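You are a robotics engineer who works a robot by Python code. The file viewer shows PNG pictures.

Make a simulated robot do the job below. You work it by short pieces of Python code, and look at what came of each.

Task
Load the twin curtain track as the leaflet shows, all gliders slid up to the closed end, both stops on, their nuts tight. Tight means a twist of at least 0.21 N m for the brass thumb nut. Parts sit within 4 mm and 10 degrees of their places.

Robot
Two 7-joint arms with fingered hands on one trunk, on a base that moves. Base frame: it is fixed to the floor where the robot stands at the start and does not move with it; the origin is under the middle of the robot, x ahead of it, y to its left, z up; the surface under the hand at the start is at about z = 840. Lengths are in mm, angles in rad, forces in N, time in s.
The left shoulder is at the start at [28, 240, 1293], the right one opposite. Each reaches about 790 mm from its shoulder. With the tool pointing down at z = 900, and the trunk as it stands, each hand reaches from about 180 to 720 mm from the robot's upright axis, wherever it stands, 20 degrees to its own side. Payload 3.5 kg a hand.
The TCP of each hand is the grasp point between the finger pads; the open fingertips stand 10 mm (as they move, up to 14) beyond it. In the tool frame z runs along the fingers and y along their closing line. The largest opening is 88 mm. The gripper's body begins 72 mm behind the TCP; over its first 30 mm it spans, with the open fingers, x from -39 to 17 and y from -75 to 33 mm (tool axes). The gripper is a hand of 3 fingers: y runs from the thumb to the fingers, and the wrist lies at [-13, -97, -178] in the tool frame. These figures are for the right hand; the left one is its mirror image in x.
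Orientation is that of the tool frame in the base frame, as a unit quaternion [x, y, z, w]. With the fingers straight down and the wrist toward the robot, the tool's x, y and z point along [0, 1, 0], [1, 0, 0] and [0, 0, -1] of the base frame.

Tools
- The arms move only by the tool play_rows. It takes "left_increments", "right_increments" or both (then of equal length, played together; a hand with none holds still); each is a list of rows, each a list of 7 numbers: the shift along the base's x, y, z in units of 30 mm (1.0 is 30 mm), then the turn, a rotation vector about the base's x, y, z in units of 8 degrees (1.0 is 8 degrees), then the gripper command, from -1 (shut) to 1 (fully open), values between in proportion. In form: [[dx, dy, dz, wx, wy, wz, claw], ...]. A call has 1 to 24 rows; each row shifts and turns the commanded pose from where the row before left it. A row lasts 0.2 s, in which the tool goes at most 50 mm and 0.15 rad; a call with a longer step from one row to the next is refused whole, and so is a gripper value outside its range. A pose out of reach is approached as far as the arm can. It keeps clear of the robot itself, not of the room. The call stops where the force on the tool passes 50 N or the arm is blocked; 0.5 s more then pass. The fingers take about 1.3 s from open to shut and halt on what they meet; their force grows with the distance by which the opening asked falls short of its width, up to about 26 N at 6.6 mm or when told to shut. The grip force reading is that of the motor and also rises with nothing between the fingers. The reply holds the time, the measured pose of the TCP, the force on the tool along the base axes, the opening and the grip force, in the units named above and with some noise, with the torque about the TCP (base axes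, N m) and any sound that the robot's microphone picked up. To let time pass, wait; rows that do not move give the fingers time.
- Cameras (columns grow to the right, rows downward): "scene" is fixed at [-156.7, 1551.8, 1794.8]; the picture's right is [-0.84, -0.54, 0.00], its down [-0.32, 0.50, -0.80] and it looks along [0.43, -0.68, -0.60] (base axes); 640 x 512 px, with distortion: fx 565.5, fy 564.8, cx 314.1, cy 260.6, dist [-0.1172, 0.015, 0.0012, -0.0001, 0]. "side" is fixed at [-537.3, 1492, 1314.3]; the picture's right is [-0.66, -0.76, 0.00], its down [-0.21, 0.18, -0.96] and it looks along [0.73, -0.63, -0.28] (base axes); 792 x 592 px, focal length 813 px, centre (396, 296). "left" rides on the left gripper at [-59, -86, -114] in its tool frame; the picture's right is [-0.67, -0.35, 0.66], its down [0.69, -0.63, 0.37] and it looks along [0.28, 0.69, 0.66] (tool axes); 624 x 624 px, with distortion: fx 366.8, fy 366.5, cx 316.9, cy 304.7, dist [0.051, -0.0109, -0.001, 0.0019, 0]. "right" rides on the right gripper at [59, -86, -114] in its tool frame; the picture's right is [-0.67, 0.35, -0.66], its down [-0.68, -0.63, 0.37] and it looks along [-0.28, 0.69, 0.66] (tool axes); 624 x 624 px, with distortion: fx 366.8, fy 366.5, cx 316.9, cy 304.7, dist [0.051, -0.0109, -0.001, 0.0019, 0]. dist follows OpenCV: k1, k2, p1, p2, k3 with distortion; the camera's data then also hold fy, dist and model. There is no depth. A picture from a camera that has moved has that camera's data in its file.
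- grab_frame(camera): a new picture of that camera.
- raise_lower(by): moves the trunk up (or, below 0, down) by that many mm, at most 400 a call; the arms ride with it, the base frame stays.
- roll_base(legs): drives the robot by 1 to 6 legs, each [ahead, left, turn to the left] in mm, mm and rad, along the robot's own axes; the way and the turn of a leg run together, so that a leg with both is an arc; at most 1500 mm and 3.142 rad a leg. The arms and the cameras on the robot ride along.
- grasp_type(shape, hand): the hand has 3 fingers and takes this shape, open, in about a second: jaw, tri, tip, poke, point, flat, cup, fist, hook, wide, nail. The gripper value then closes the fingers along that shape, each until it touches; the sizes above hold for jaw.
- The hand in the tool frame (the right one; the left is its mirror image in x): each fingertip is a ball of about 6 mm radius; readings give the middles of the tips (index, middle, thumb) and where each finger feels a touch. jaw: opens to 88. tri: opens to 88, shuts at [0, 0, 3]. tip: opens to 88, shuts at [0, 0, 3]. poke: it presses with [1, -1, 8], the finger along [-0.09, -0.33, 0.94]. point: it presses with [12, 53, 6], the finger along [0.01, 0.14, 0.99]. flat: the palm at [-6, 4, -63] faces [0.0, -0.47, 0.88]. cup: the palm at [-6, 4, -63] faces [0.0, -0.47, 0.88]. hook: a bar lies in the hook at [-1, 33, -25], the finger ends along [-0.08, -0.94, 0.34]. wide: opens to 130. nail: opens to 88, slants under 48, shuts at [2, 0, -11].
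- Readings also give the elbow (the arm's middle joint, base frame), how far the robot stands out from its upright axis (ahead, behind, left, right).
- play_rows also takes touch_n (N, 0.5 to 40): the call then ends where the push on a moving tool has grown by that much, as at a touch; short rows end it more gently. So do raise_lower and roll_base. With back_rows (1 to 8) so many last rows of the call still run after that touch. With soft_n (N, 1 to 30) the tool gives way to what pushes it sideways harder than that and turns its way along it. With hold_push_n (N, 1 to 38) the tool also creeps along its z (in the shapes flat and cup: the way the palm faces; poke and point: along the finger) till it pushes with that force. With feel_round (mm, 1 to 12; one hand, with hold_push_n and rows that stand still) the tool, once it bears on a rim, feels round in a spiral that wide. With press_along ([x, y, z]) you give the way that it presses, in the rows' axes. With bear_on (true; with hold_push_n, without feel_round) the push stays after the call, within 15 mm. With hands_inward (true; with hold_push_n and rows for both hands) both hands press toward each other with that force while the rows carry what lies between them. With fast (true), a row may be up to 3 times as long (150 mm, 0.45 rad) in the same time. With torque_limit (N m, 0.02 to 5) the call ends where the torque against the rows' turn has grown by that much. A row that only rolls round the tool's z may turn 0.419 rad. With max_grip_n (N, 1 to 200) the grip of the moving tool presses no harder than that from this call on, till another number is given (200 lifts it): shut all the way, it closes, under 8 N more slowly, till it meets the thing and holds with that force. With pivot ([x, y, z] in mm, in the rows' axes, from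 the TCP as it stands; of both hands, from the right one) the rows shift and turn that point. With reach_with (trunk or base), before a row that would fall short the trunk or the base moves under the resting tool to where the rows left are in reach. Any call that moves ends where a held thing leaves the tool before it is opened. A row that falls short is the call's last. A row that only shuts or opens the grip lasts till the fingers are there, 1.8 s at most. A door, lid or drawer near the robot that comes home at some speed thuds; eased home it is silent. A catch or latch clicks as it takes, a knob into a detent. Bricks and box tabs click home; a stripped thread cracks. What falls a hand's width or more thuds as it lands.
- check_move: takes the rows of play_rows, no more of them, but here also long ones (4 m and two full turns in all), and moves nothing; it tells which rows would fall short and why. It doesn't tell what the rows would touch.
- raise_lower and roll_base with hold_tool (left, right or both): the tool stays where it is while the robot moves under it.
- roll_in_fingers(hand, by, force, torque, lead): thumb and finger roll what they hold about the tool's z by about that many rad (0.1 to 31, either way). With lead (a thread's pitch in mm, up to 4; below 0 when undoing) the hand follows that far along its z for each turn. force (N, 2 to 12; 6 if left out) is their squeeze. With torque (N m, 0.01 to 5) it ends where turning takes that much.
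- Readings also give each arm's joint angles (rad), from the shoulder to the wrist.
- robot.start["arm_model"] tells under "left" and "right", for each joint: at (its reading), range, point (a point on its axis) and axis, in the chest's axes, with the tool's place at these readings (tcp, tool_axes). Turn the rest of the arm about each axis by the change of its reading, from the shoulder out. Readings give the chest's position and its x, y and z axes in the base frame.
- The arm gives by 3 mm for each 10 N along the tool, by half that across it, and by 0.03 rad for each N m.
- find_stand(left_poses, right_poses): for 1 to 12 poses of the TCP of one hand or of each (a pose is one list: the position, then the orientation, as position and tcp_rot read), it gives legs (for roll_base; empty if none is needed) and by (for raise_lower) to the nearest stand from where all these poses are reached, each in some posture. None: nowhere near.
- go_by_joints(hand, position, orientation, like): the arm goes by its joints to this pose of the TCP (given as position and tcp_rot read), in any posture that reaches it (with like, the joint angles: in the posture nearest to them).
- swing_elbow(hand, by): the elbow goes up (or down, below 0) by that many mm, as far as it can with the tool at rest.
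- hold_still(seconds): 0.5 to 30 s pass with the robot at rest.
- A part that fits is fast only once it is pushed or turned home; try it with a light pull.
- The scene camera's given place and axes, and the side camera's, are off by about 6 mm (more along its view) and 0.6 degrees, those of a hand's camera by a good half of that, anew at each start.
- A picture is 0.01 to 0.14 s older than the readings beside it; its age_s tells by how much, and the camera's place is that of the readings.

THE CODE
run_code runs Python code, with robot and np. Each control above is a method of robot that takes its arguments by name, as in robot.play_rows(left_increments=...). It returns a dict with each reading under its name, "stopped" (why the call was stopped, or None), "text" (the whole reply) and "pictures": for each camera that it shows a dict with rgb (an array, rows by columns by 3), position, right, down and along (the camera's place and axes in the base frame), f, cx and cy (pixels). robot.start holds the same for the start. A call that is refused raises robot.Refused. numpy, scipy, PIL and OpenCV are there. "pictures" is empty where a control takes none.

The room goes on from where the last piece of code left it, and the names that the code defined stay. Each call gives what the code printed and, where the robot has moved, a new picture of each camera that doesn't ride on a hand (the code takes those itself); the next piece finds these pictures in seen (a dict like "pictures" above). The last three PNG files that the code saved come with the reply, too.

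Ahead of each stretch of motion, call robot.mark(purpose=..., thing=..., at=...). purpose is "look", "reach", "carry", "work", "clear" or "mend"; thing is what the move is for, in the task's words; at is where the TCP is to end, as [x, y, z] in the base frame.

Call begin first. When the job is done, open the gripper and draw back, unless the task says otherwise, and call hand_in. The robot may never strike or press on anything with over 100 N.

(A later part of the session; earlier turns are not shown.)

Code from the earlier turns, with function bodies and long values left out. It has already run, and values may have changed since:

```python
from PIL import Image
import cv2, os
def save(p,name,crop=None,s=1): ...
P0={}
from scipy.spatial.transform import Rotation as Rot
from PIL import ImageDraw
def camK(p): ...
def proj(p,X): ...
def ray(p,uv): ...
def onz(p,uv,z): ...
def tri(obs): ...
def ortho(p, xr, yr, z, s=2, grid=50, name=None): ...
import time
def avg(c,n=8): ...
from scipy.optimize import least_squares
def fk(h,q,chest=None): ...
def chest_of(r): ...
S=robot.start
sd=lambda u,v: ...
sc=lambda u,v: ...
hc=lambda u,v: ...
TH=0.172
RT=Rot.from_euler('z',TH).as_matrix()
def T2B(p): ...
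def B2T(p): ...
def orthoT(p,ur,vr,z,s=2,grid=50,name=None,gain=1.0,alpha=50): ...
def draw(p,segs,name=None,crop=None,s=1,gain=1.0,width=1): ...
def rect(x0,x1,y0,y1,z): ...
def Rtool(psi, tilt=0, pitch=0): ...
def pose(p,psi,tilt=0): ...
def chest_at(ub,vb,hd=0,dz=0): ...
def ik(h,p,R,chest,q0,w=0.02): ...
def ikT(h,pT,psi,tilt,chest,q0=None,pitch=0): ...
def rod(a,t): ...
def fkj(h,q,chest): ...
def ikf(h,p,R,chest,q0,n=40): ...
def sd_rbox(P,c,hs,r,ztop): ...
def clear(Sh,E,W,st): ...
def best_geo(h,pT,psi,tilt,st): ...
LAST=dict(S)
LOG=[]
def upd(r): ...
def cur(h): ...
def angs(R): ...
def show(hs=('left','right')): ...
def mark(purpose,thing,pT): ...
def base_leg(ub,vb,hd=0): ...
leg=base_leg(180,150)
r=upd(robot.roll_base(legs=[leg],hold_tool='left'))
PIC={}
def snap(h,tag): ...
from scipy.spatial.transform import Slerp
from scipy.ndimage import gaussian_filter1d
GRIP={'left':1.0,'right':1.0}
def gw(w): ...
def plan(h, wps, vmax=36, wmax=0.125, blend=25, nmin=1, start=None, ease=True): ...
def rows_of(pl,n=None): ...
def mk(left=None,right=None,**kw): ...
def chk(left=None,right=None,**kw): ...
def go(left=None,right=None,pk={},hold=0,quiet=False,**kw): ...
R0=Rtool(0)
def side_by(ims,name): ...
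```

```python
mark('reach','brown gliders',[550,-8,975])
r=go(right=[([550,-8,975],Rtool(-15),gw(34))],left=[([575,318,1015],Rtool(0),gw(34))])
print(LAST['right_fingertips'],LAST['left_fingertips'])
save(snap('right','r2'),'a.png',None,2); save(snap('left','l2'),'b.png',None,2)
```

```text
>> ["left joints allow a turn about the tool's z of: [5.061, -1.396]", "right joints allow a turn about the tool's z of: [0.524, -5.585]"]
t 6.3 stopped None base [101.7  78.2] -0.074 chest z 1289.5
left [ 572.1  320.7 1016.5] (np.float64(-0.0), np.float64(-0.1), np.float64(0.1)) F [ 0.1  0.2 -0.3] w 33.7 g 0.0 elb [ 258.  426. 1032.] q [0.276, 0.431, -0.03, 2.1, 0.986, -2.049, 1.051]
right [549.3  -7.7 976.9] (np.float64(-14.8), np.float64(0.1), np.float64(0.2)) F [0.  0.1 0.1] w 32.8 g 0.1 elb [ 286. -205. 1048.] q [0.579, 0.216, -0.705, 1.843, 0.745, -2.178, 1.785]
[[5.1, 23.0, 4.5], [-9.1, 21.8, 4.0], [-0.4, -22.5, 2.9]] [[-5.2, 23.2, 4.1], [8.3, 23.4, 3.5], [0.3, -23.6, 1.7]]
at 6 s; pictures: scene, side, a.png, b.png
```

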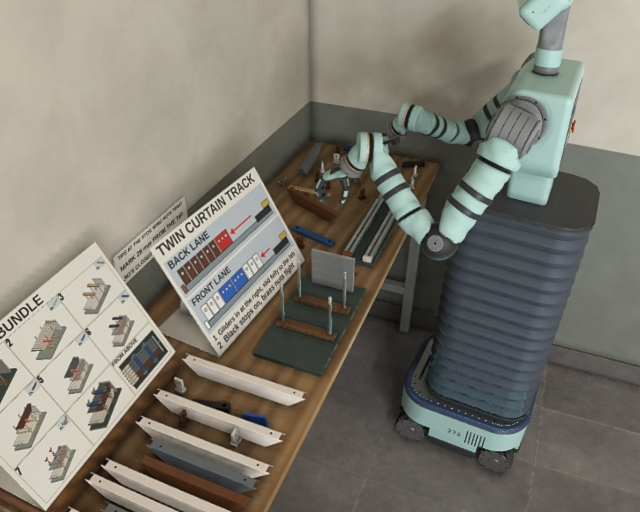

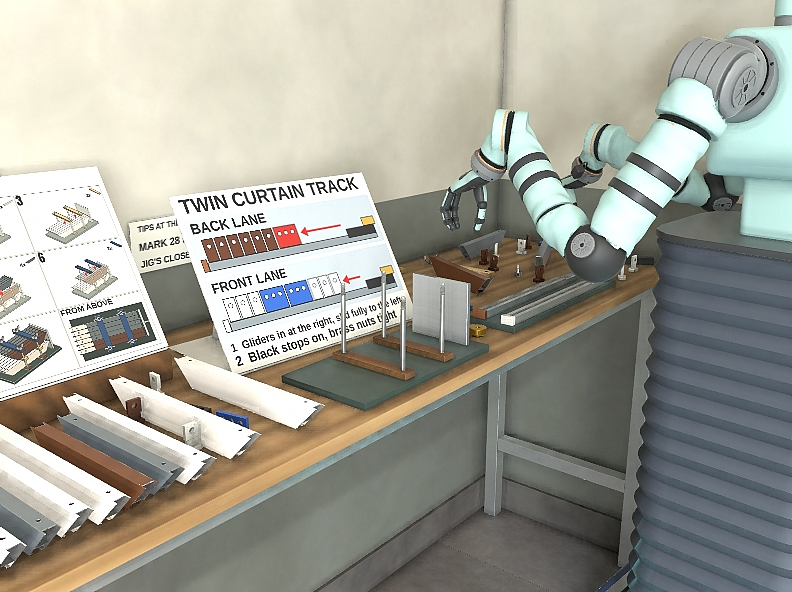

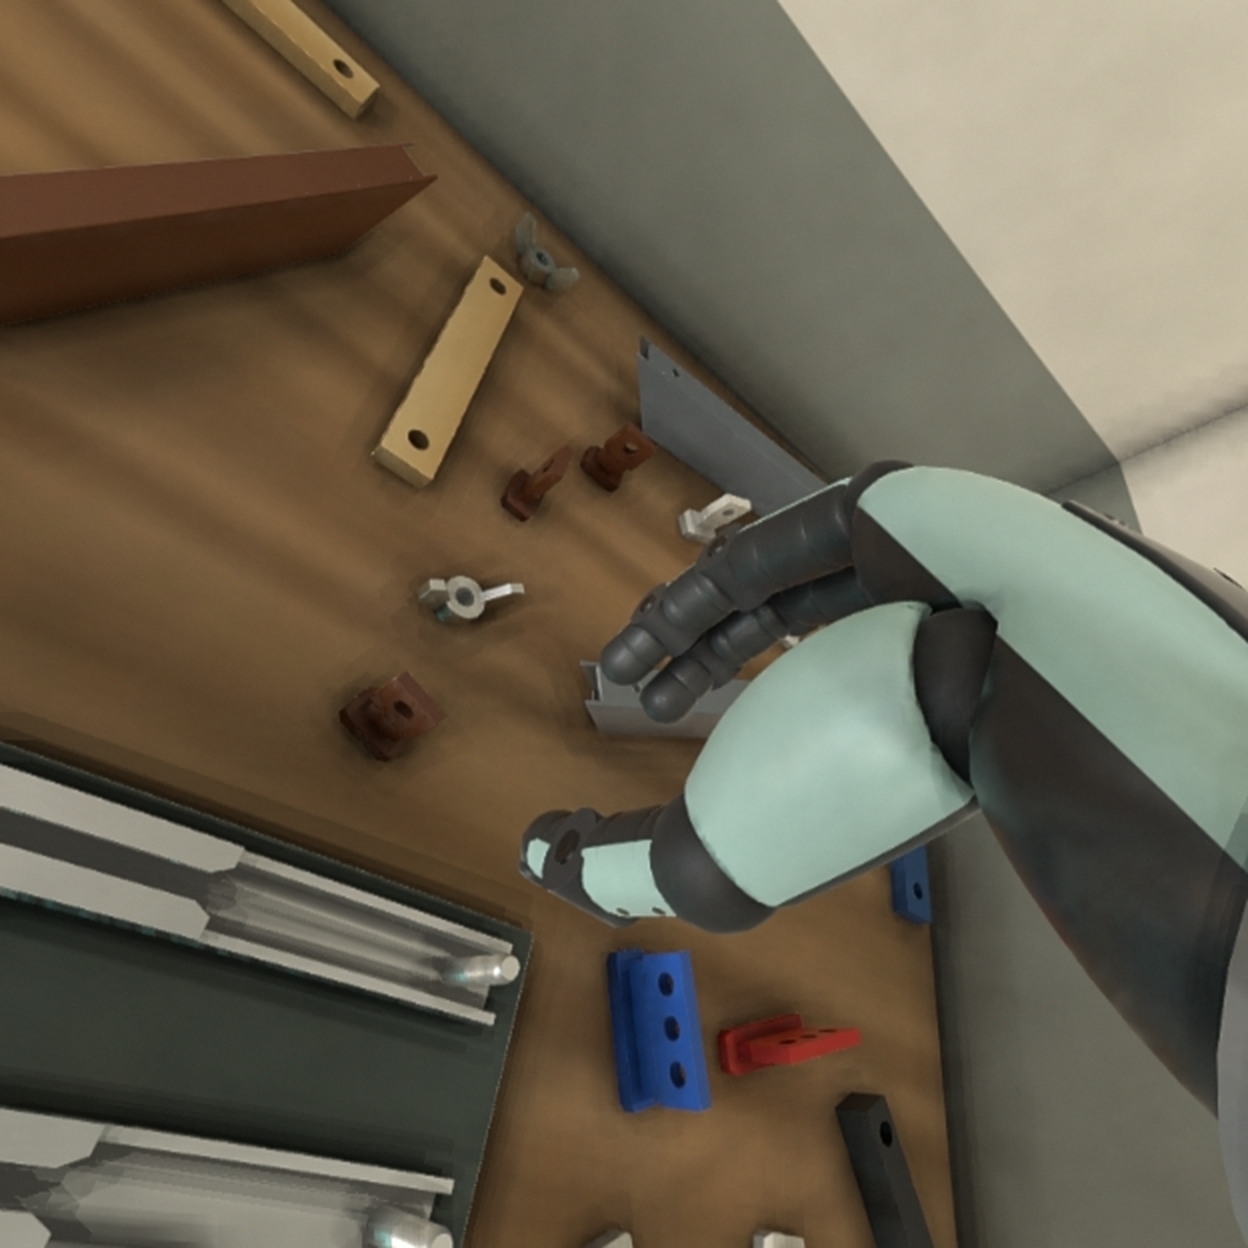

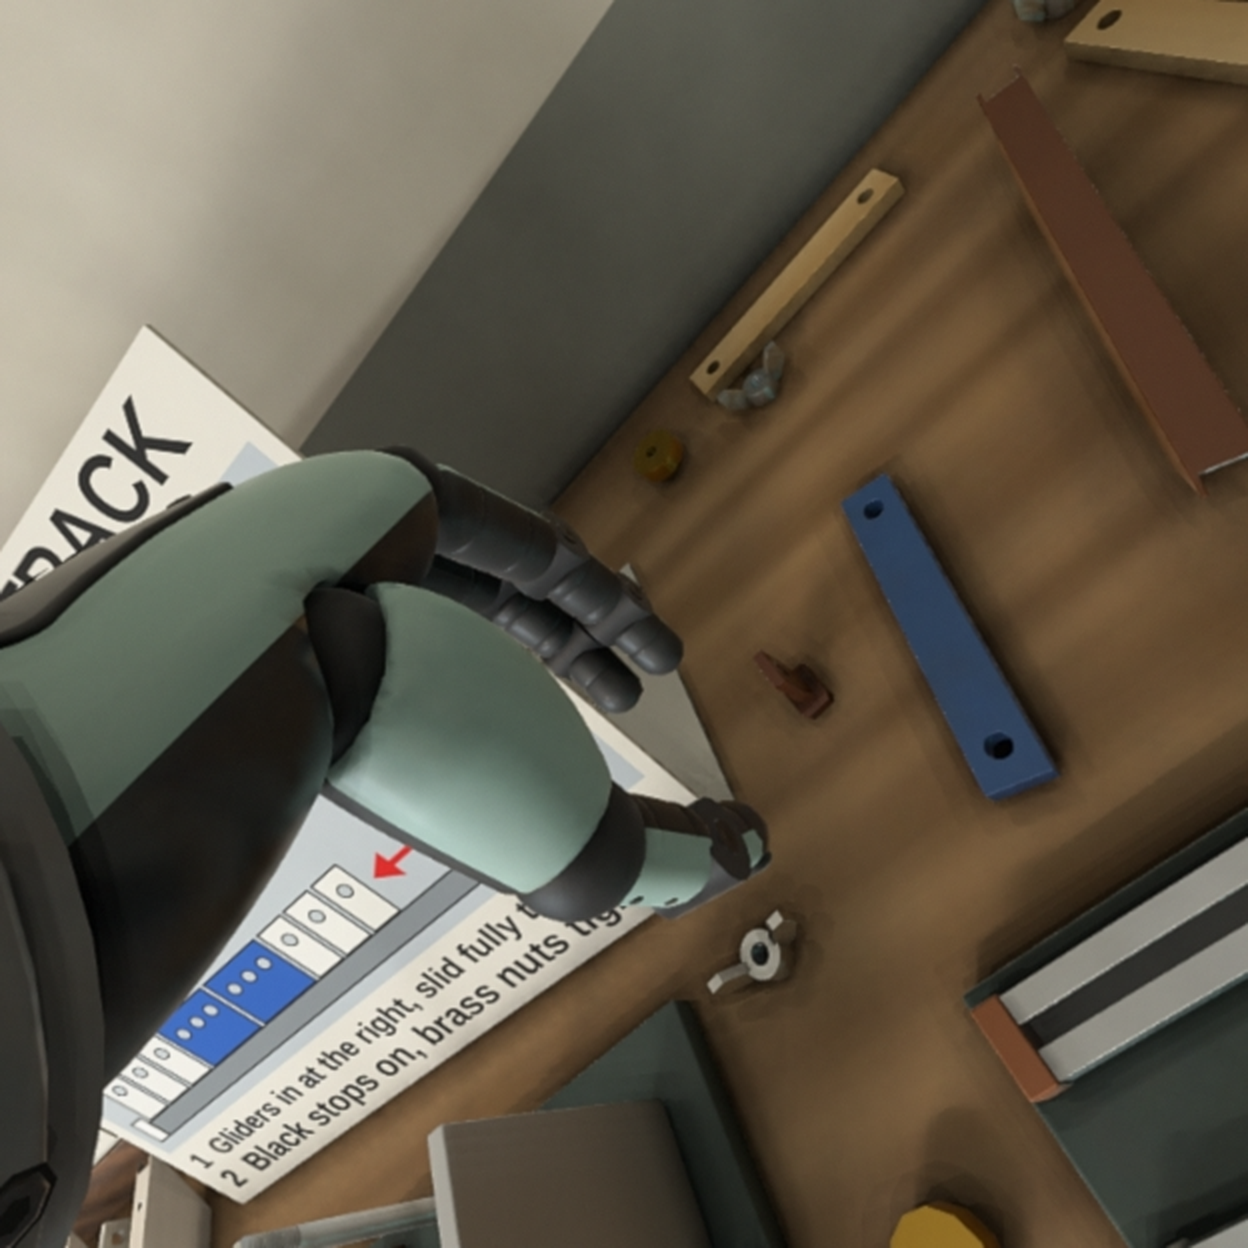

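```python
from scipy.ndimage import map_coordinates, gaussian_filter
h2=lambda u,v:((u+.5)/2-.5,(v+.5)/2-.5)
FE={}
def addf(nm,obs,r):
    X,e=tri([(PIC[t],uv) for t,uv in obs]); FE[nm]=[B2T(X),r]; print(nm,B2T(X).round(1),e)
addf('Y1a',[('r0',hc(25,159)),('r1',hc(121,392)),('r2',h2(418,439)),('l0',hc(707,335))],4.5)
addf('Y1b',[('r0',hc(136,99)),('r1',hc(232,301)),('r2',h2(498,286)),('l0',hc(603,288))],4.5)
addf('Y2a',[('r1',hc(153,167)),('r2',h2(344,68)),('l0',hc(504,363)),('l2',h2(865,196))],4.5)
addf('BLb',[('l0',hc(517,556)),('l2',h2(873,510))],4.5)
addf('BRa',[('r0',hc(411,524)),('r1',hc(478,751)),('r2',h2(917,890))],4.5)
addf('G1a',[('r0',hc(140,315)),('r1',hc(222,569)),('l0',hc(926,181))],2.3)
addf('G1b',[('r0',hc(385,398)),('r1',hc(458,611))],2.3)
addf('G2a',[('r0',hc(263,170)),('r1',hc(350,366)),('r2',h2(676,373)),('l0',hc(659,166))],2.3)
addf('N1',[('r0',hc(33,248)),('r1',hc(120,495)),('r2',h2(465,596)),('l0',hc(821,308))],3.8)
addf('N2',[('l0',hc(474,841)),('l2',h2(761,954))],3.8)
addf('St',[('r0',hc(304,627)),('r1',hc(364,928)),('r2',h2(886,1133))],4)
def patch(p,c,half,s):
    g=np.arange(-half*s,half*s+1)/s
    V,U=np.meshgrid(c[1]-g,c[0]-g); uv=proj(p,T2B(np.stack([U,V,np.full_like(U,c[2])],-1))).astype(np.float32)
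    return cv2.remap(p['rgb'],uv[...,0],uv[...,1],cv2.INTER_CUBIC),uv
def findcirc(p,c,r,search=5,s=6,sign=1):
    half=int(r+search+4); a,uv=patch(p,c,half,s)
    uc=proj(p,T2B(c))
    if uc.min()<3 or uc.max()>620: return None
    g=gaussian_filter(a.astype(float),(1.5,1.5,0)).sum(2)
    k=np.arange(-int((r+2)*s),int((r+2)*s)+1)/s; rr=np.hypot(*np.meshgrid(k,k))
    ker=(rr-r)*np.exp(-(rr-r)**2/(2*0.6**2)); ker/=np.maximum(rr,1); ker-=ker.mean()*0
    ker[ker>0]/=ker[ker>0].sum(); ker[ker<0]/=-ker[ker<0].sum()
    sc_=sign*cv2.filter2D(g,-1,ker); m=half*s; w=search*s
    sub=sc_[m-w:m+w+1,m-w:m+w+1]; i,j=np.unravel_index(sub.argmax(),sub.shape)
    X=np.array([c[0]-(i-w)/s,c[1]-(j-w)/s,c[2]])
    im=Image.fromarray(a); d=ImageDraw.Draw(im); ci,cj=m-w+i,m-w+j; d.ellipse([cj-r*s,ci-r*s,cj+r*s,ci+r*s],outline='red')
    return proj(p,T2B(X)),sub.max(),im.resize((120,120))
def sheet(tags,name='a.png'):
    o=Image.new('RGB',(120*len(FE),120*len(tags))); d=ImageDraw.Draw(o); out={}
    for i,t in enumerate(tags):
        for j,(nm,(c,r)) in enumerate(FE.items()):
            f=findcirc(PIC[t],c,r)
            if f: o.paste(f[2],(120*j,120*i)); d.text((120*j+2,120*i+2),f'{t} {nm} {f[1]:.0f}',fill='cyan'); out[t,nm]=f[:2]
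    o.save(name); return out
CAND=sheet(['r0','r1','r2','l0','l2'])
side_by([draw(PIC[t],[(PIC[t]['tcp']+PIC[t]['R']@x,'red') for x in PIC[t]['tips']],None,(230,280,410,460),4) for t in ('r2','l2')],'b.png')
```

```text
Y1a [701.7  33.2 858. ] [1.2, 1.9, 3.2, 3.6]
Y1b [820.1  33.  858.9] [1.0, 1.9, 3.7, 3.9]
Y2a [869.1 137.8 859.4] [2.5, 3.0, 4.9, 1.3]
BLb [717.3 253.6 844. ] [0.2, 0.2]
BRa [ 640.8 -330.4  848.2] [0.5, 0.2, 0.4]
G1a [630.6 -79.8 889.2] [1.2, 3.0, 1.9]
G1b [ 712.1 -248.7  878.8] [0.3, 0.3]
G2a [826.4 -64.4 886.5] [0.8, 2.0, 3.5, 4.2]
N1 [646.8  -9.3 858. ] [1.0, 1.9, 3.3, 3.9]
N2 [588.3 407.8 848.4] [0.2, 0.2]
St [ 516.9 -276.7  856.6] [0.5, 0.7, 0.5]
at 6 s; pictures: a.png, b.png
```

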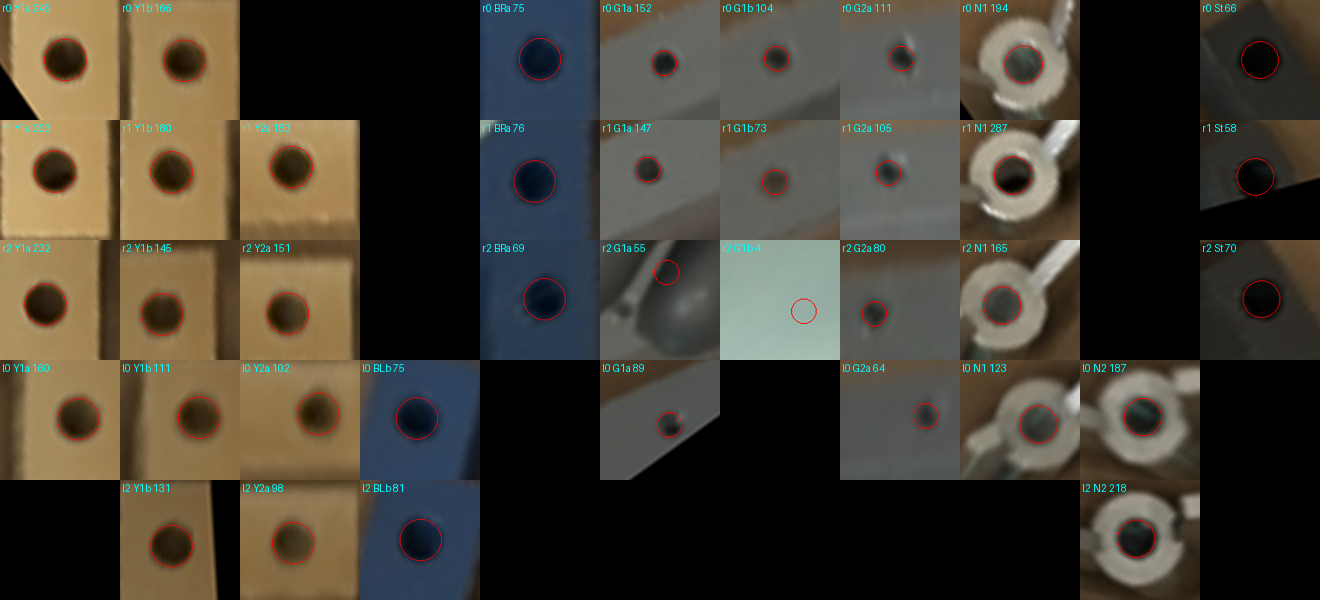

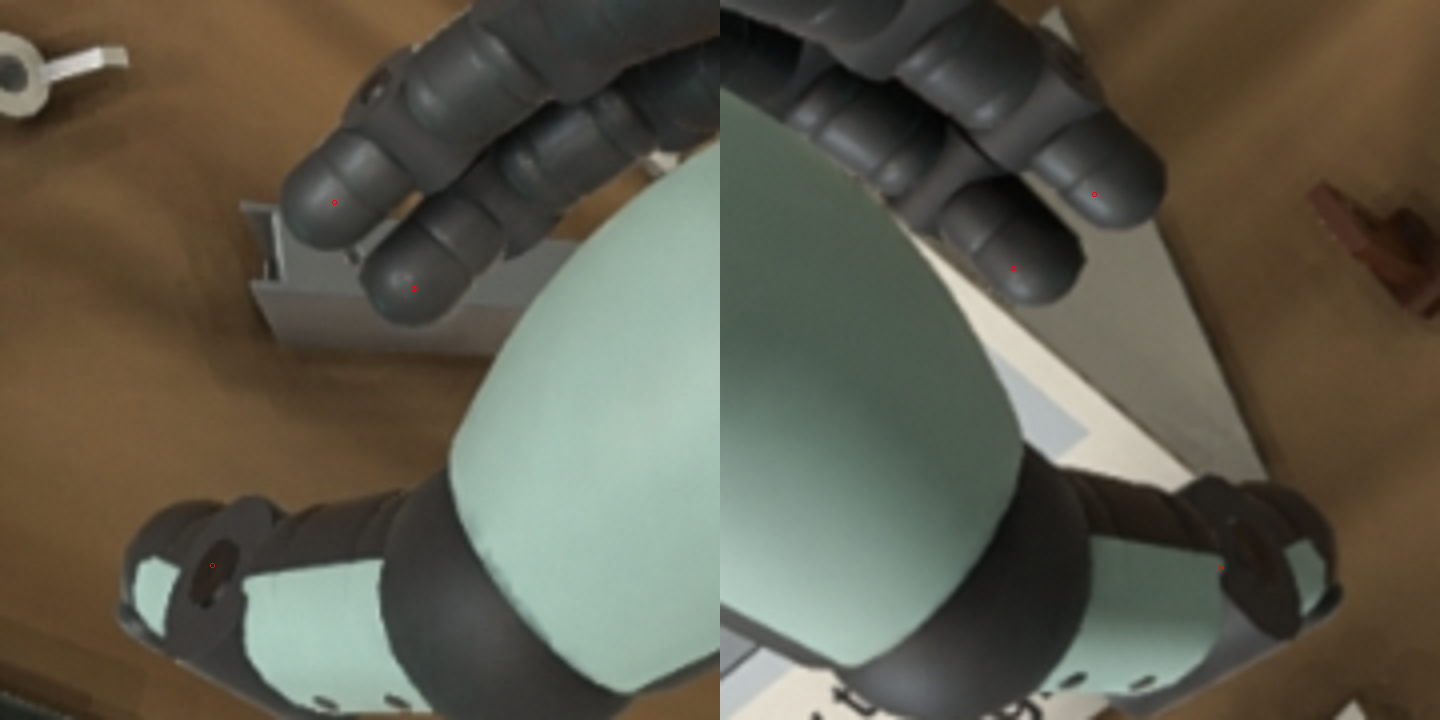

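```python
OBS={k:v[0] for k,v in CAND.items() if k not in [('r2','G1a'),('r2','G1b')]}
c4=lambda u,v:(230+(u+.5)/4-.5,280+(v+.5)/4-.5)
TIPOBS=[('r2',0,c4(332,200)),('r2',1,c4(410,276)),('l2',0,c4(1117-720,180)),('l2',1,c4(1035-720,257))]
CAL={'left':np.zeros(6),'right':np.zeros(6)}
def corr(p,c=None,e=None):
    if 'hand' not in p: return p
    q=dict(p); c=CAL[p['hand']] if c is None else c
    R=np.array([p['right'],p['down'],p['along']]); pos=p['position']+R.T@c[:3]
    R=Rot.from_rotvec(c[3:]).as_matrix()@R
    if e is not None:
        E=Rot.from_rotvec(e[3:]).as_matrix(); pos=p['tcp']+E@(pos-p['tcp'])+e[:3]; R=R@E.T
    q['position']=pos; q['right'],q['down'],q['along']=R; return q
SAMEZ=[['Y1a','Y1b','Y2a'],['G1a','G1b','G2a'],['N1','N2'],['BLb','BRa']]
def BA(sp=0.3,sr=0.0007,verbose=True):
    names=[n for n in FE if any(k[1]==n for k in OBS)]; tags=sorted({k[0] for k in OBS})
    x0=np.r_[CAL['left'],CAL['right'],np.zeros(6*len(tags)),np.ravel([FE[n][0] for n in names])]
    byt={t:[(names.index(k[1]),v) for k,v in OBS.items() if k[0]==t] for t in tags}
    def un(x): return {'left':x[:6],'right':x[6:12]},x[12:12+6*len(tags)].reshape(-1,6),x[12+6*len(tags):].reshape(-1,3)
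    def f(x,rep=False):
        C,E,X=un(x); r=[]; XB=T2B(X)
        for i,t in enumerate(tags):
            q=corr(PIC[t],C[PIC[t]['hand']],E[i]); d=proj(q,XB[[a for a,b in byt[t]]])-np.array([b for a,b in byt[t]]); r.append(d.ravel()/0.3)
            if rep: print(t,'rms',np.sqrt((d**2).mean()).round(2),'max',names[byt[t][np.abs(d).max(1).argmax()][0]],np.abs(d).max().round(2),'pose',E[i][:3].round(1),(E[i][3:]*1000).round(1))
        for t,k,uv in TIPOBS:
            p=PIC[t]; d=proj(corr(p,C[p['hand']]),p['tcp']+p['R']@p['tips'][k])-uv; r.append(d/2.0)
            if rep: print('tip',t,k,d.round(1))
        for h in C: r+= [C[h][:3]/2.5,C[h][3:]/0.005]
        r+=[(E[:,:3]/sp).ravel(),(E[:,3:]/sr).ravel()]
        for g in SAMEZ:
            z=X[[names.index(n) for n in g if n in names],2]; r.append((z-z.mean())/0.2)
        r.append((X-np.array([FE[n][0] for n in names])).ravel()/30)
        return np.concatenate(r)
    s=least_squares(f,x0,x_scale='jac',loss='soft_l1',f_scale=2); C,E,X=un(s.x)
    cov=np.linalg.inv(s.jac.T@s.jac); sdv=np.sqrt(np.diag(cov))
    if verbose: f(s.x,True)
    for h in C: CAL[h]=C[h].copy()
    print('L',C['left'][:3].round(2),np.degrees(C['left'][3:]).round(2),sdv[:3].round(1),'R',C['right'][:3].round(2),np.degrees(C['right'][3:]).round(2),sdv[6:9].round(1))
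    for n,x in zip(names,X): FE[n][0]=x
    if verbose: print({n:FE[n][0].round(1).tolist() for n in names})
BA()
```

```text
l0 rms 0.1 max Y1b 0.25 pose [-0.1  0.3 -0.2] [0.4 0.3 0.3]
l2 rms 0.06 max Y1b 0.1 pose [ 0.  -0.1  0.1] [-0.3 -0.3 -0.2]
r0 rms 0.09 max St 0.21 pose [ 0.1  0.1 -0.1] [ 0.  -0.1  0.3]
r1 rms 0.12 max St 0.42 pose [-0.2 -0.2  0.4] [-0.4  0.1 -0.4]
r2 rms 0.08 max St 0.2 pose [ 0.1 -0.  -0.2] [ 0.3 -0.1  0.1]
tip r2 0 [-1.3 -1.8]
tip r2 1 [-0.5  1. ]
tip l2 0 [ 0.2 -1. ]
tip l2 1 [ 0.  -1.6]
L [-2.53  0.75  1.4 ] [ 0.48  0.02 -0.07] [0.8 0.7 1.2] R [0.51 0.79 1.33] [ 0.14 -0.09  0.09] [0.7 0.7 1.3]
{'Y1a': [708.1, 32.9, 848.8], 'Y1b': [829.5, 33.2, 848.7], 'Y2a': [881.2, 140.7, 848.7], 'BLb': [712.9, 258.2, 848.7], 'BRa': [639.9, -332.1, 848.7], 'G1a': [635.7, -81.7, 879.4], 'G1b': [710.7, -250.3, 879.4], 'G2a': [833.6, -65.9, 879.3], 'N1': [650.4, -10.4, 849.9], 'N2': [587.2, 412.0, 849.9], 'St': [516.8, -278.9, 856.4]}
at 6 s; pictures: none, as the robot has not moved
```

```python
C=lambda t: corr(PIC[t])
save(PIC['r2'],'a.png',(0,360,290,624),5)
orthoT(C('r2'),(440,550),(-90,90),866,8,10,'b.png',1.2)
side_by([draw(C('r2'),[],None,(160,325,230,395),10,1.7),draw(C('r1'),[],None,(0,345,70,415),10,1.7)],'c.png')
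```

```text
at 6 s; pictures: a.png, b.png, c.png
```

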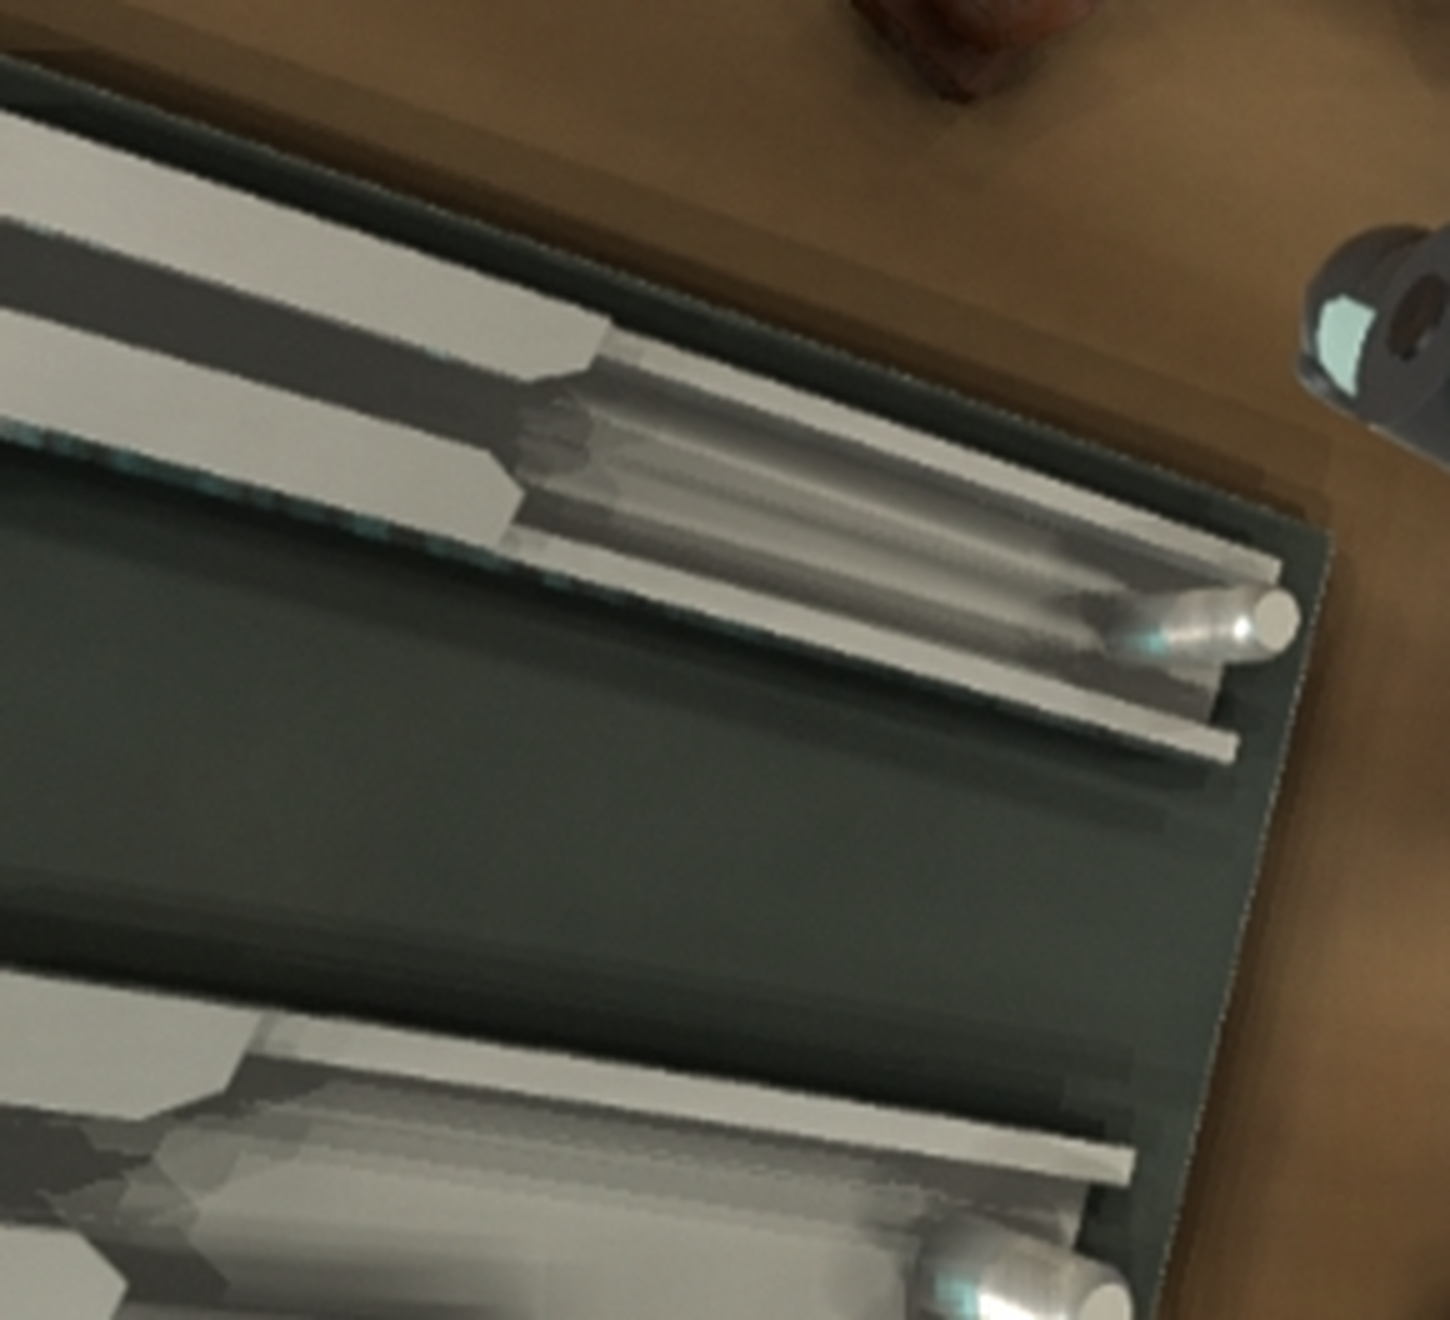

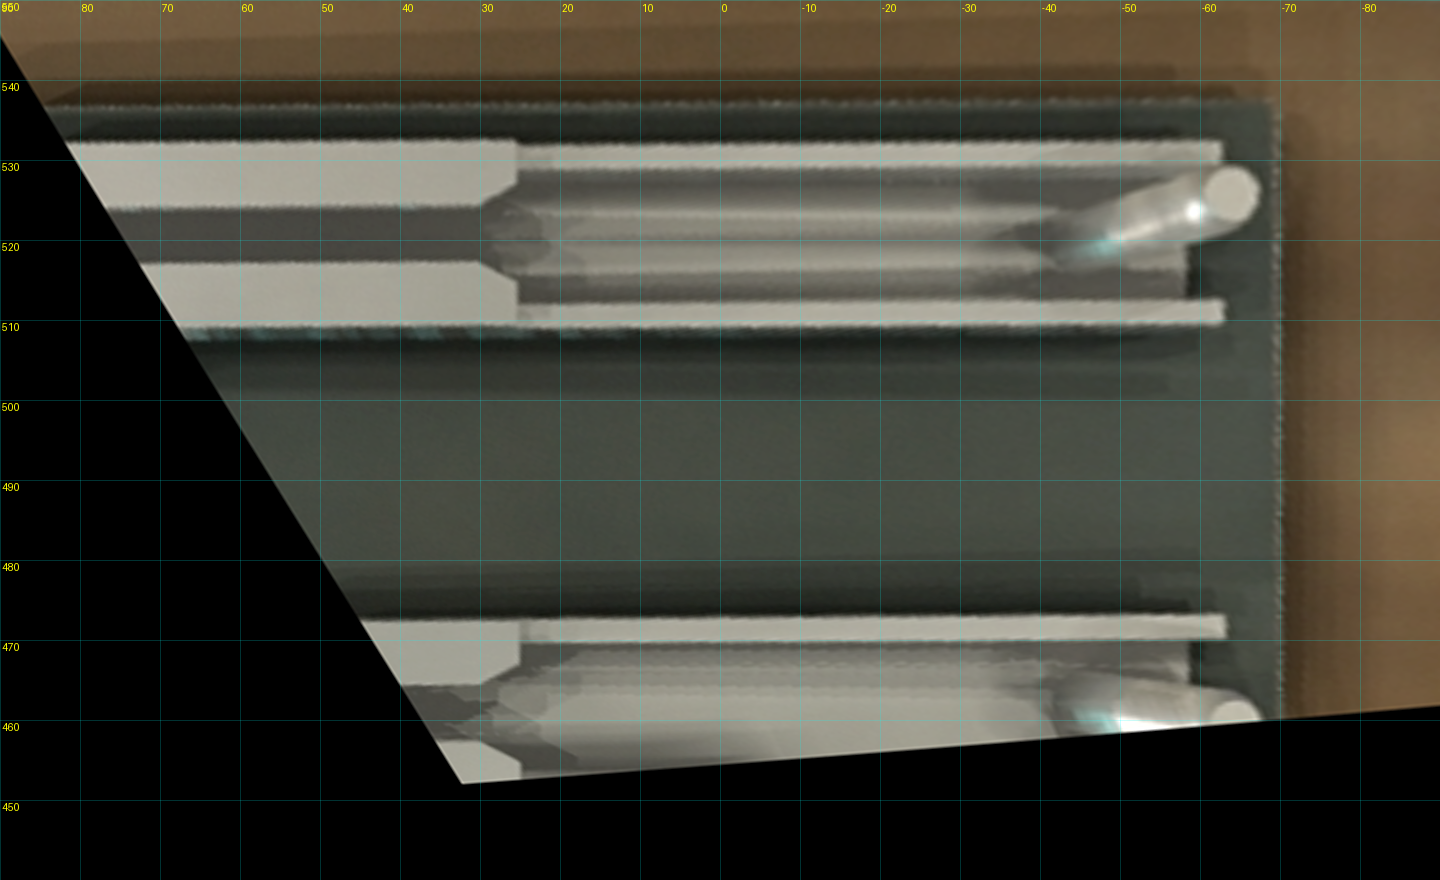

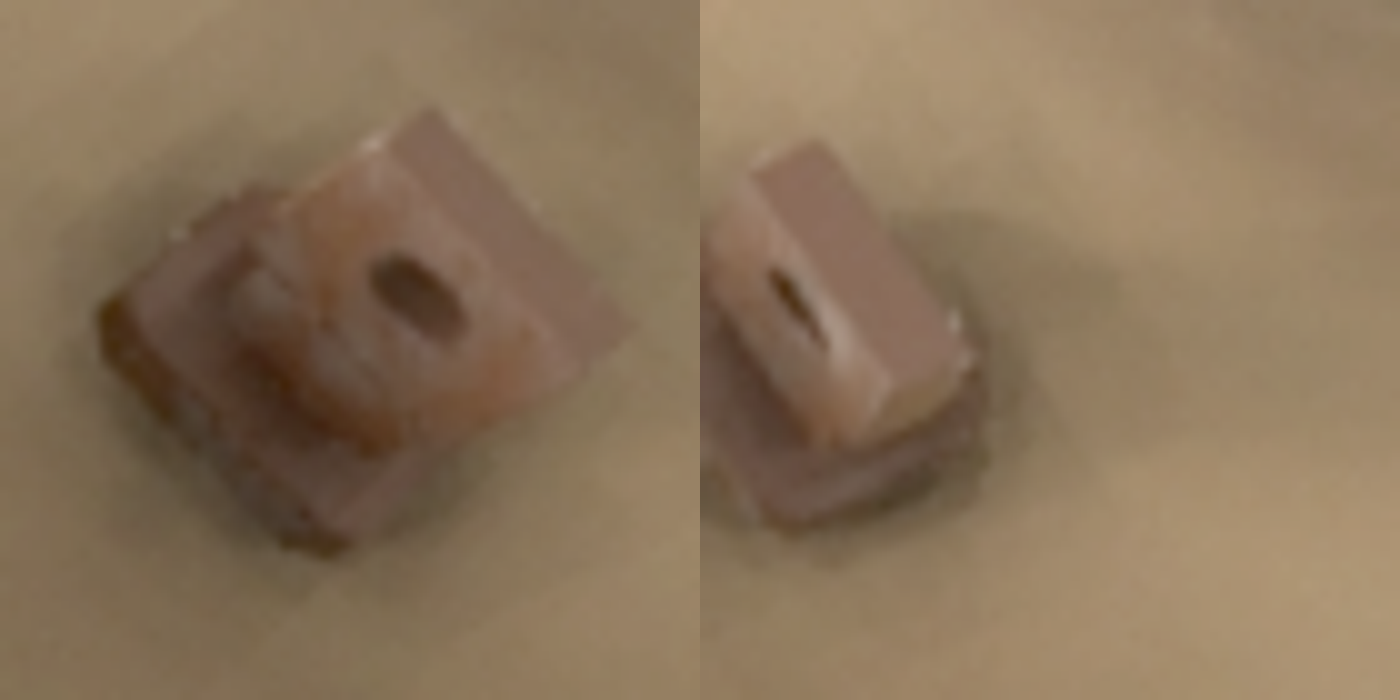

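```python
cr=lambda x0,y0,s:(lambda u,v:(x0+(u+.5)/s-.5,y0+(v+.5)/s-.5))
a=cr(160,325,10); b=cr(0,345,10)
cs=[]
for p,q in [((383,152),(52,180)),((432,106),(118,138)),((637,325),(268,350)),((585,368),(192,383))]:
    X,e=tri([(C('r2'),a(*p)),(C('r1'),b(*q))]); cs.append(B2T(X)); print(B2T(X).round(1),e)
cs=np.array(cs); print(cs.mean(0), np.linalg.norm(cs[0]-cs[3]),np.linalg.norm(cs[0]-cs[1]))
print('hole',B2T(tri([(C('r2'),a(420,297)),(C('r1'),b(97,305))])[0]))
for p in [(100,315),(105,360),(282,543),(325,557),(352,545)]: print(p,B2T(onz(C('r2'),a(*p),840)).round(1))
GD=dict(H=35.,T=5.,Wt=18.,Lf=22.,Wf=15.,Hf=5.,ch=2.,Hn=13.,Wn=13.)
def prism(poly,z0,z1):
    poly=np.array(poly,float); n=len(poly); V=np.vstack([np.c_[poly,np.full(n,z0)],np.c_[poly,np.full(n,z1)]])
    F=[list(range(n))[::-1],list(range(n,2*n))]+[[i,(i+1)%n,n+(i+1)%n,n+i] for i in range(n)]
    return V,F
def box2(a,b): return [(a,b),(-a,b),(-a,-b),(a,-b)]
def gl_parts(wide=False,D=None):
    # local frame: x = normal of the tab, y = along the tab, z up from the foot's underside
    D=D or GD; e=D.get('ew',28.)/2 if wide else 0
    a,b,c=D['Wf']/2,D['Lf']/2+e,D['ch']
    foot=prism([(a,b-c),(a-c,b),(-a+c,b),(-a,b-c),(-a,-b+c),(-a+c,-b),(a-c,-b),(a,-b+c)],0,D['Hf'])
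    return [foot,prism(box2(D['T']/2,D['Wn']/2+e),D['Hf'],D['Hn']),prism(box2(D['T']/2,D['Wt']/2+e),D['Hn'],D['H'])]
def vis_edges(p,parts,R,t,step=0.7):
    # R,t: local -> base. Returns visible edge samples (local), their directions and a silhouette flag
    cam=R.T@(p['position']-t); pts=[];dirs=[];sil=[];planes=[]
    for V,F in parts:
        N=np.array([np.cross(V[f[1]]-V[f[0]],V[f[2]]-V[f[1]]) for f in F]); N/=np.linalg.norm(N,axis=1)[:,None]
        d=np.array([N[i]@V[f[0]] for i,f in enumerate(F)]); planes.append((N,d)); fr=N@cam>d; E={}
        for i,f in enumerate(F):
            for k in range(len(f)): E.setdefault(tuple(sorted((f[k],f[(k+1)%len(f)]))),[]).append(fr[i])
        for (i,j),v in E.items():
            if any(v):
                L=np.linalg.norm(V[j]-V[i]); n=max(1,int(L/step)); s=(np.arange(n)+.5)/n
                pts.append(V[i]+s[:,None]*(V[j]-V[i])); dirs.append(np.tile((V[j]-V[i])/L,(n,1))); sil+=[not all(v)]*n
    pts=np.vstack(pts);dirs=np.vstack(dirs);sil=np.array(sil); ok=np.ones(len(pts),bool); D=cam-pts
    for N,d in planes:
        num=(d-0.03)-pts@N.T; den=D@N.T
        with np.errstate(divide='ignore',invalid='ignore'): tt=num/den
        t0=np.where(den<0,tt,-np.inf).max(1); t1=np.where(den>0,tt,np.inf).min(1)
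        ok&=~((t1>np.maximum(t0,0))&(t0<1))
    return pts[ok],dirs[ok],sil[ok]
def Rg(psi): return RT@Rot.from_euler('z',psi,degrees=True).as_matrix()
def overlay(p,parts,R,t,s=8,half=None,gain=1.5,col=(0,255,0,200),extra=[]):
    pts,_,_=vis_edges(p,parts,R,t,0.9); uv=proj(p,pts@R.T+t); c=((uv.min(0)+uv.max(0))/2).astype(int)
    half=half or int((uv.max(0)-uv.min(0)).max()/2+12); s=s or 1; s=min(s,700/(2*half)) if s<20 else s/(2*half)
    crop=(c[0]-half,c[1]-half,c[0]+half,c[1]+half); im=draw(p,extra,None,crop,s,gain); d=ImageDraw.Draw(im,'RGBA')
    for q in (uv-np.array(crop[:2])+.5)*s-.5: d.rectangle([q[0]-.5,q[1]-.5,q[0]+.5,q[1]+.5],fill=col)
    return im
c=cs.mean(0); GD['H']=c[2]-840
side_by([overlay(C(t),gl_parts(),Rg(-23),T2B([c[0],c[1],840]),500) for t in ('r2','r1','l0')],'a.png')
```

```text
[591.9   8.4 873.6] [0.1, 0.1]
[595.9   7.2 875.1] [0.2, 0.2]
[588.2 -10.6 876.3] [0.3, 0.3]
[584.   -8.5 875.7] [0.2, 0.2]
[ 5.89986538e+02 -8.70329462e-01  8.75171249e+02] 18.761688971873106 4.411095282555157
hole [5.87529331e+02 5.11764981e-01 8.66909476e+02]
(100, 315) [588.5  12.2 840. ]
(105, 360) [585.7  10.5 840. ]
(282, 543) [579.2  -5.8 840. ]
(325, 557) [579.5  -9.  840. ]
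(352, 545) [581.1 -10.5 840. ]
at 6 s; pictures: a.png
```

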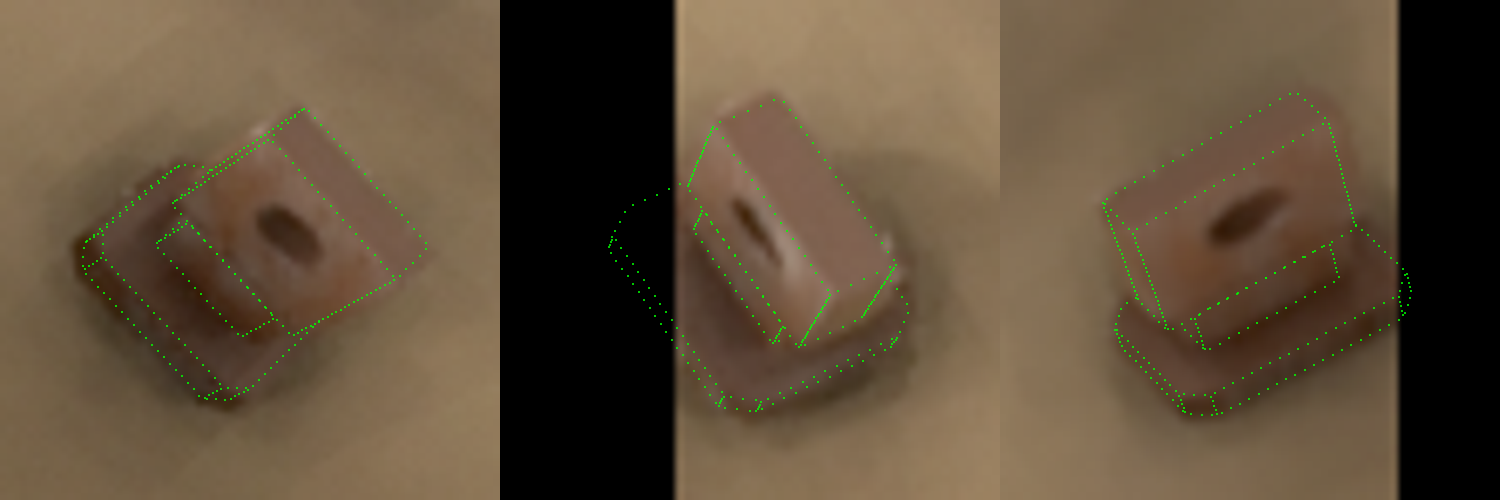

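```python
from scipy.optimize import minimize
_GC={}
def grads(p,sig):
    k=(id(p['rgb']),sig)
    if k not in _GC:
        a=255*(p['rgb']/255.)**0.7
        _GC[k]=(p['rgb'],gaussian_filter(a,(sig,sig,0),order=(0,1,0)).astype(np.float32),gaussian_filter(a,(sig,sig,0),order=(1,0,0)).astype(np.float32))
    return _GC[k][1:]
def bil(G,uv):
    x=np.clip(uv[:,0],0,G.shape[1]-1.001); y=np.clip(uv[:,1],0,G.shape[0]-1.001); i=y.astype(int); j=x.astype(int); fy=(y-i)[:,None]; fx=(x-j)[:,None]
    return G[i,j]*(1-fx)*(1-fy)+G[i,j+1]*fx*(1-fy)+G[i+1,j]*(1-fx)*fy+G[i+1,j+1]*fx*fy
def escore(p,E,R,t,sig=0.8,mask=None,mean=False):
    pts,dirs,sil=E; X=pts@R.T+t; n=len(X)
    u2=proj(p,np.vstack([X,X+0.2*dirs@R.T])); uv=u2[:n]; d=u2[n:]-uv; L=np.linalg.norm(d,axis=1)+1e-9; d/=L[:,None]
    ok=(uv.min(1)>1)&(uv[:,0]<p['rgb'].shape[1]-2)&(uv[:,1]<p['rgb'].shape[0]-2)
    if mask is not None: ok&=mask[np.clip(uv[:,1].astype(int),0,623),np.clip(uv[:,0].astype(int),0,623)]
    gx,gy=grads(p,sig); g=np.linalg.norm(-bil(gx,uv)*d[:,1:2]+bil(gy,uv)*d[:,0:1],axis=1)
    w=L*ok*np.where(sil,1,0.5)
    return (np.sqrt(g+2)*w).sum()/max(w.sum(),1e-6)*(1 if mean else np.sqrt(ok.mean()*L.mean()*5))
ZT=840.
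def fit_tab(tags,g,parts,z=None,span=3,dps=10,masks={}):
    z=ZT if z is None else z; ps=[C(t) for t in tags]; x=np.array(g[:3],float)
    for it,sig in enumerate((1.6,0.8,0.7)):
        Es=[vis_edges(p,parts,Rg(x[2]),T2B([x[0],x[1],z])) for p in ps]
        f=lambda x:-sum(escore(p,E,Rg(x[2]),T2B([x[0],x[1],z]),sig,masks.get(t)) for p,E,t in zip(ps,Es,tags))
        if it==0 and span>0:
            cand=[x+[a,b,c] for a in np.linspace(-span,span,7) for b in np.linspace(-span,span,7) for c in np.linspace(-dps,dps,5)]
            x=min(cand,key=f)
        x=minimize(f,x,method='Nelder-Mead',options=dict(initial_simplex=np.vstack([x,x+np.diag([.6,.6,3])]),xatol=0.02,fatol=1e-4)).x
    return x,-f(x)
GD.update(T=4.6,Wt=19,Lf=23,Wf=15.5)
G={'B1':[590,-1,-23],'B2':[725,-21,88],'B3':[775,-57,-2],'B4':[783,-279,55],'W1':[788,-128,22],'W2':[764,-210,85],'W3':[467,-224,0],'W4':[456,-138,25],'Bl1':[524,-136,-70],'Rd':[537,-209,20]}
GT={'B1':['r1','r2','l0'],'B2':['r0','r1','r2','l0'],'B3':['r0','r1','r2','l0'],'B4':['r0','r1'],'W1':['r0','r1','r2','l0'],'W2':['r0','r1','l0'],'W3':['r0','r2'],'W4':['r0','r2'],'Bl1':['r0','r1','r2'],'Rd':['r0','r1','r2']}
wide=lambda n:n[:2] in('Bl','Rd')
t0=time.time()
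for n in G: G[n],s=fit_tab(GT[n],G[n],gl_parts(wide(n))); print(n,G[n].round(1),round(s,2))
print(time.time()-t0)
def grid_ims(ims,name,nc=6):
    w=max(i.width for i in ims); h=max(i.height for i in ims); o=Image.new('RGB',(w*min(nc,len(ims)),h*int(np.ceil(len(ims)/nc))))
    for k,i in enumerate(ims): o.paste(i,(w*(k%nc),h*(k//nc)))
    o.save(name)
def ovg(n,t,s=260): return overlay(C(t),gl_parts(wide(n)),Rg(G[n][2]),T2B([G[n][0],G[n][1],ZT]),s)
grid_ims([ovg(n,t) for n in G for t in GT[n]],'a.png')
```

```text
B1 [590.1  -0.8 -22.6] 9.27
B2 [723.3 -21.3  86. ] 13.48
B3 [774.2 -58.1  -5.6] 12.44
B4 [ 782.  -278.4   48.7] 5.84
W1 [ 786.3 -130.    24. ] 18.22
W2 [ 763.5 -213.6   89.4] 12.2
W3 [ 467.2 -227.3    0.6] 8.78
W4 [ 456.9 -140.4   23. ] 6.88
Bl1 [ 525.8 -137.6  -67.2] 13.79
Rd [ 536.1 -211.7   20.7] 10.54
15.48690152168274
at 6 s; pictures: a.png
```

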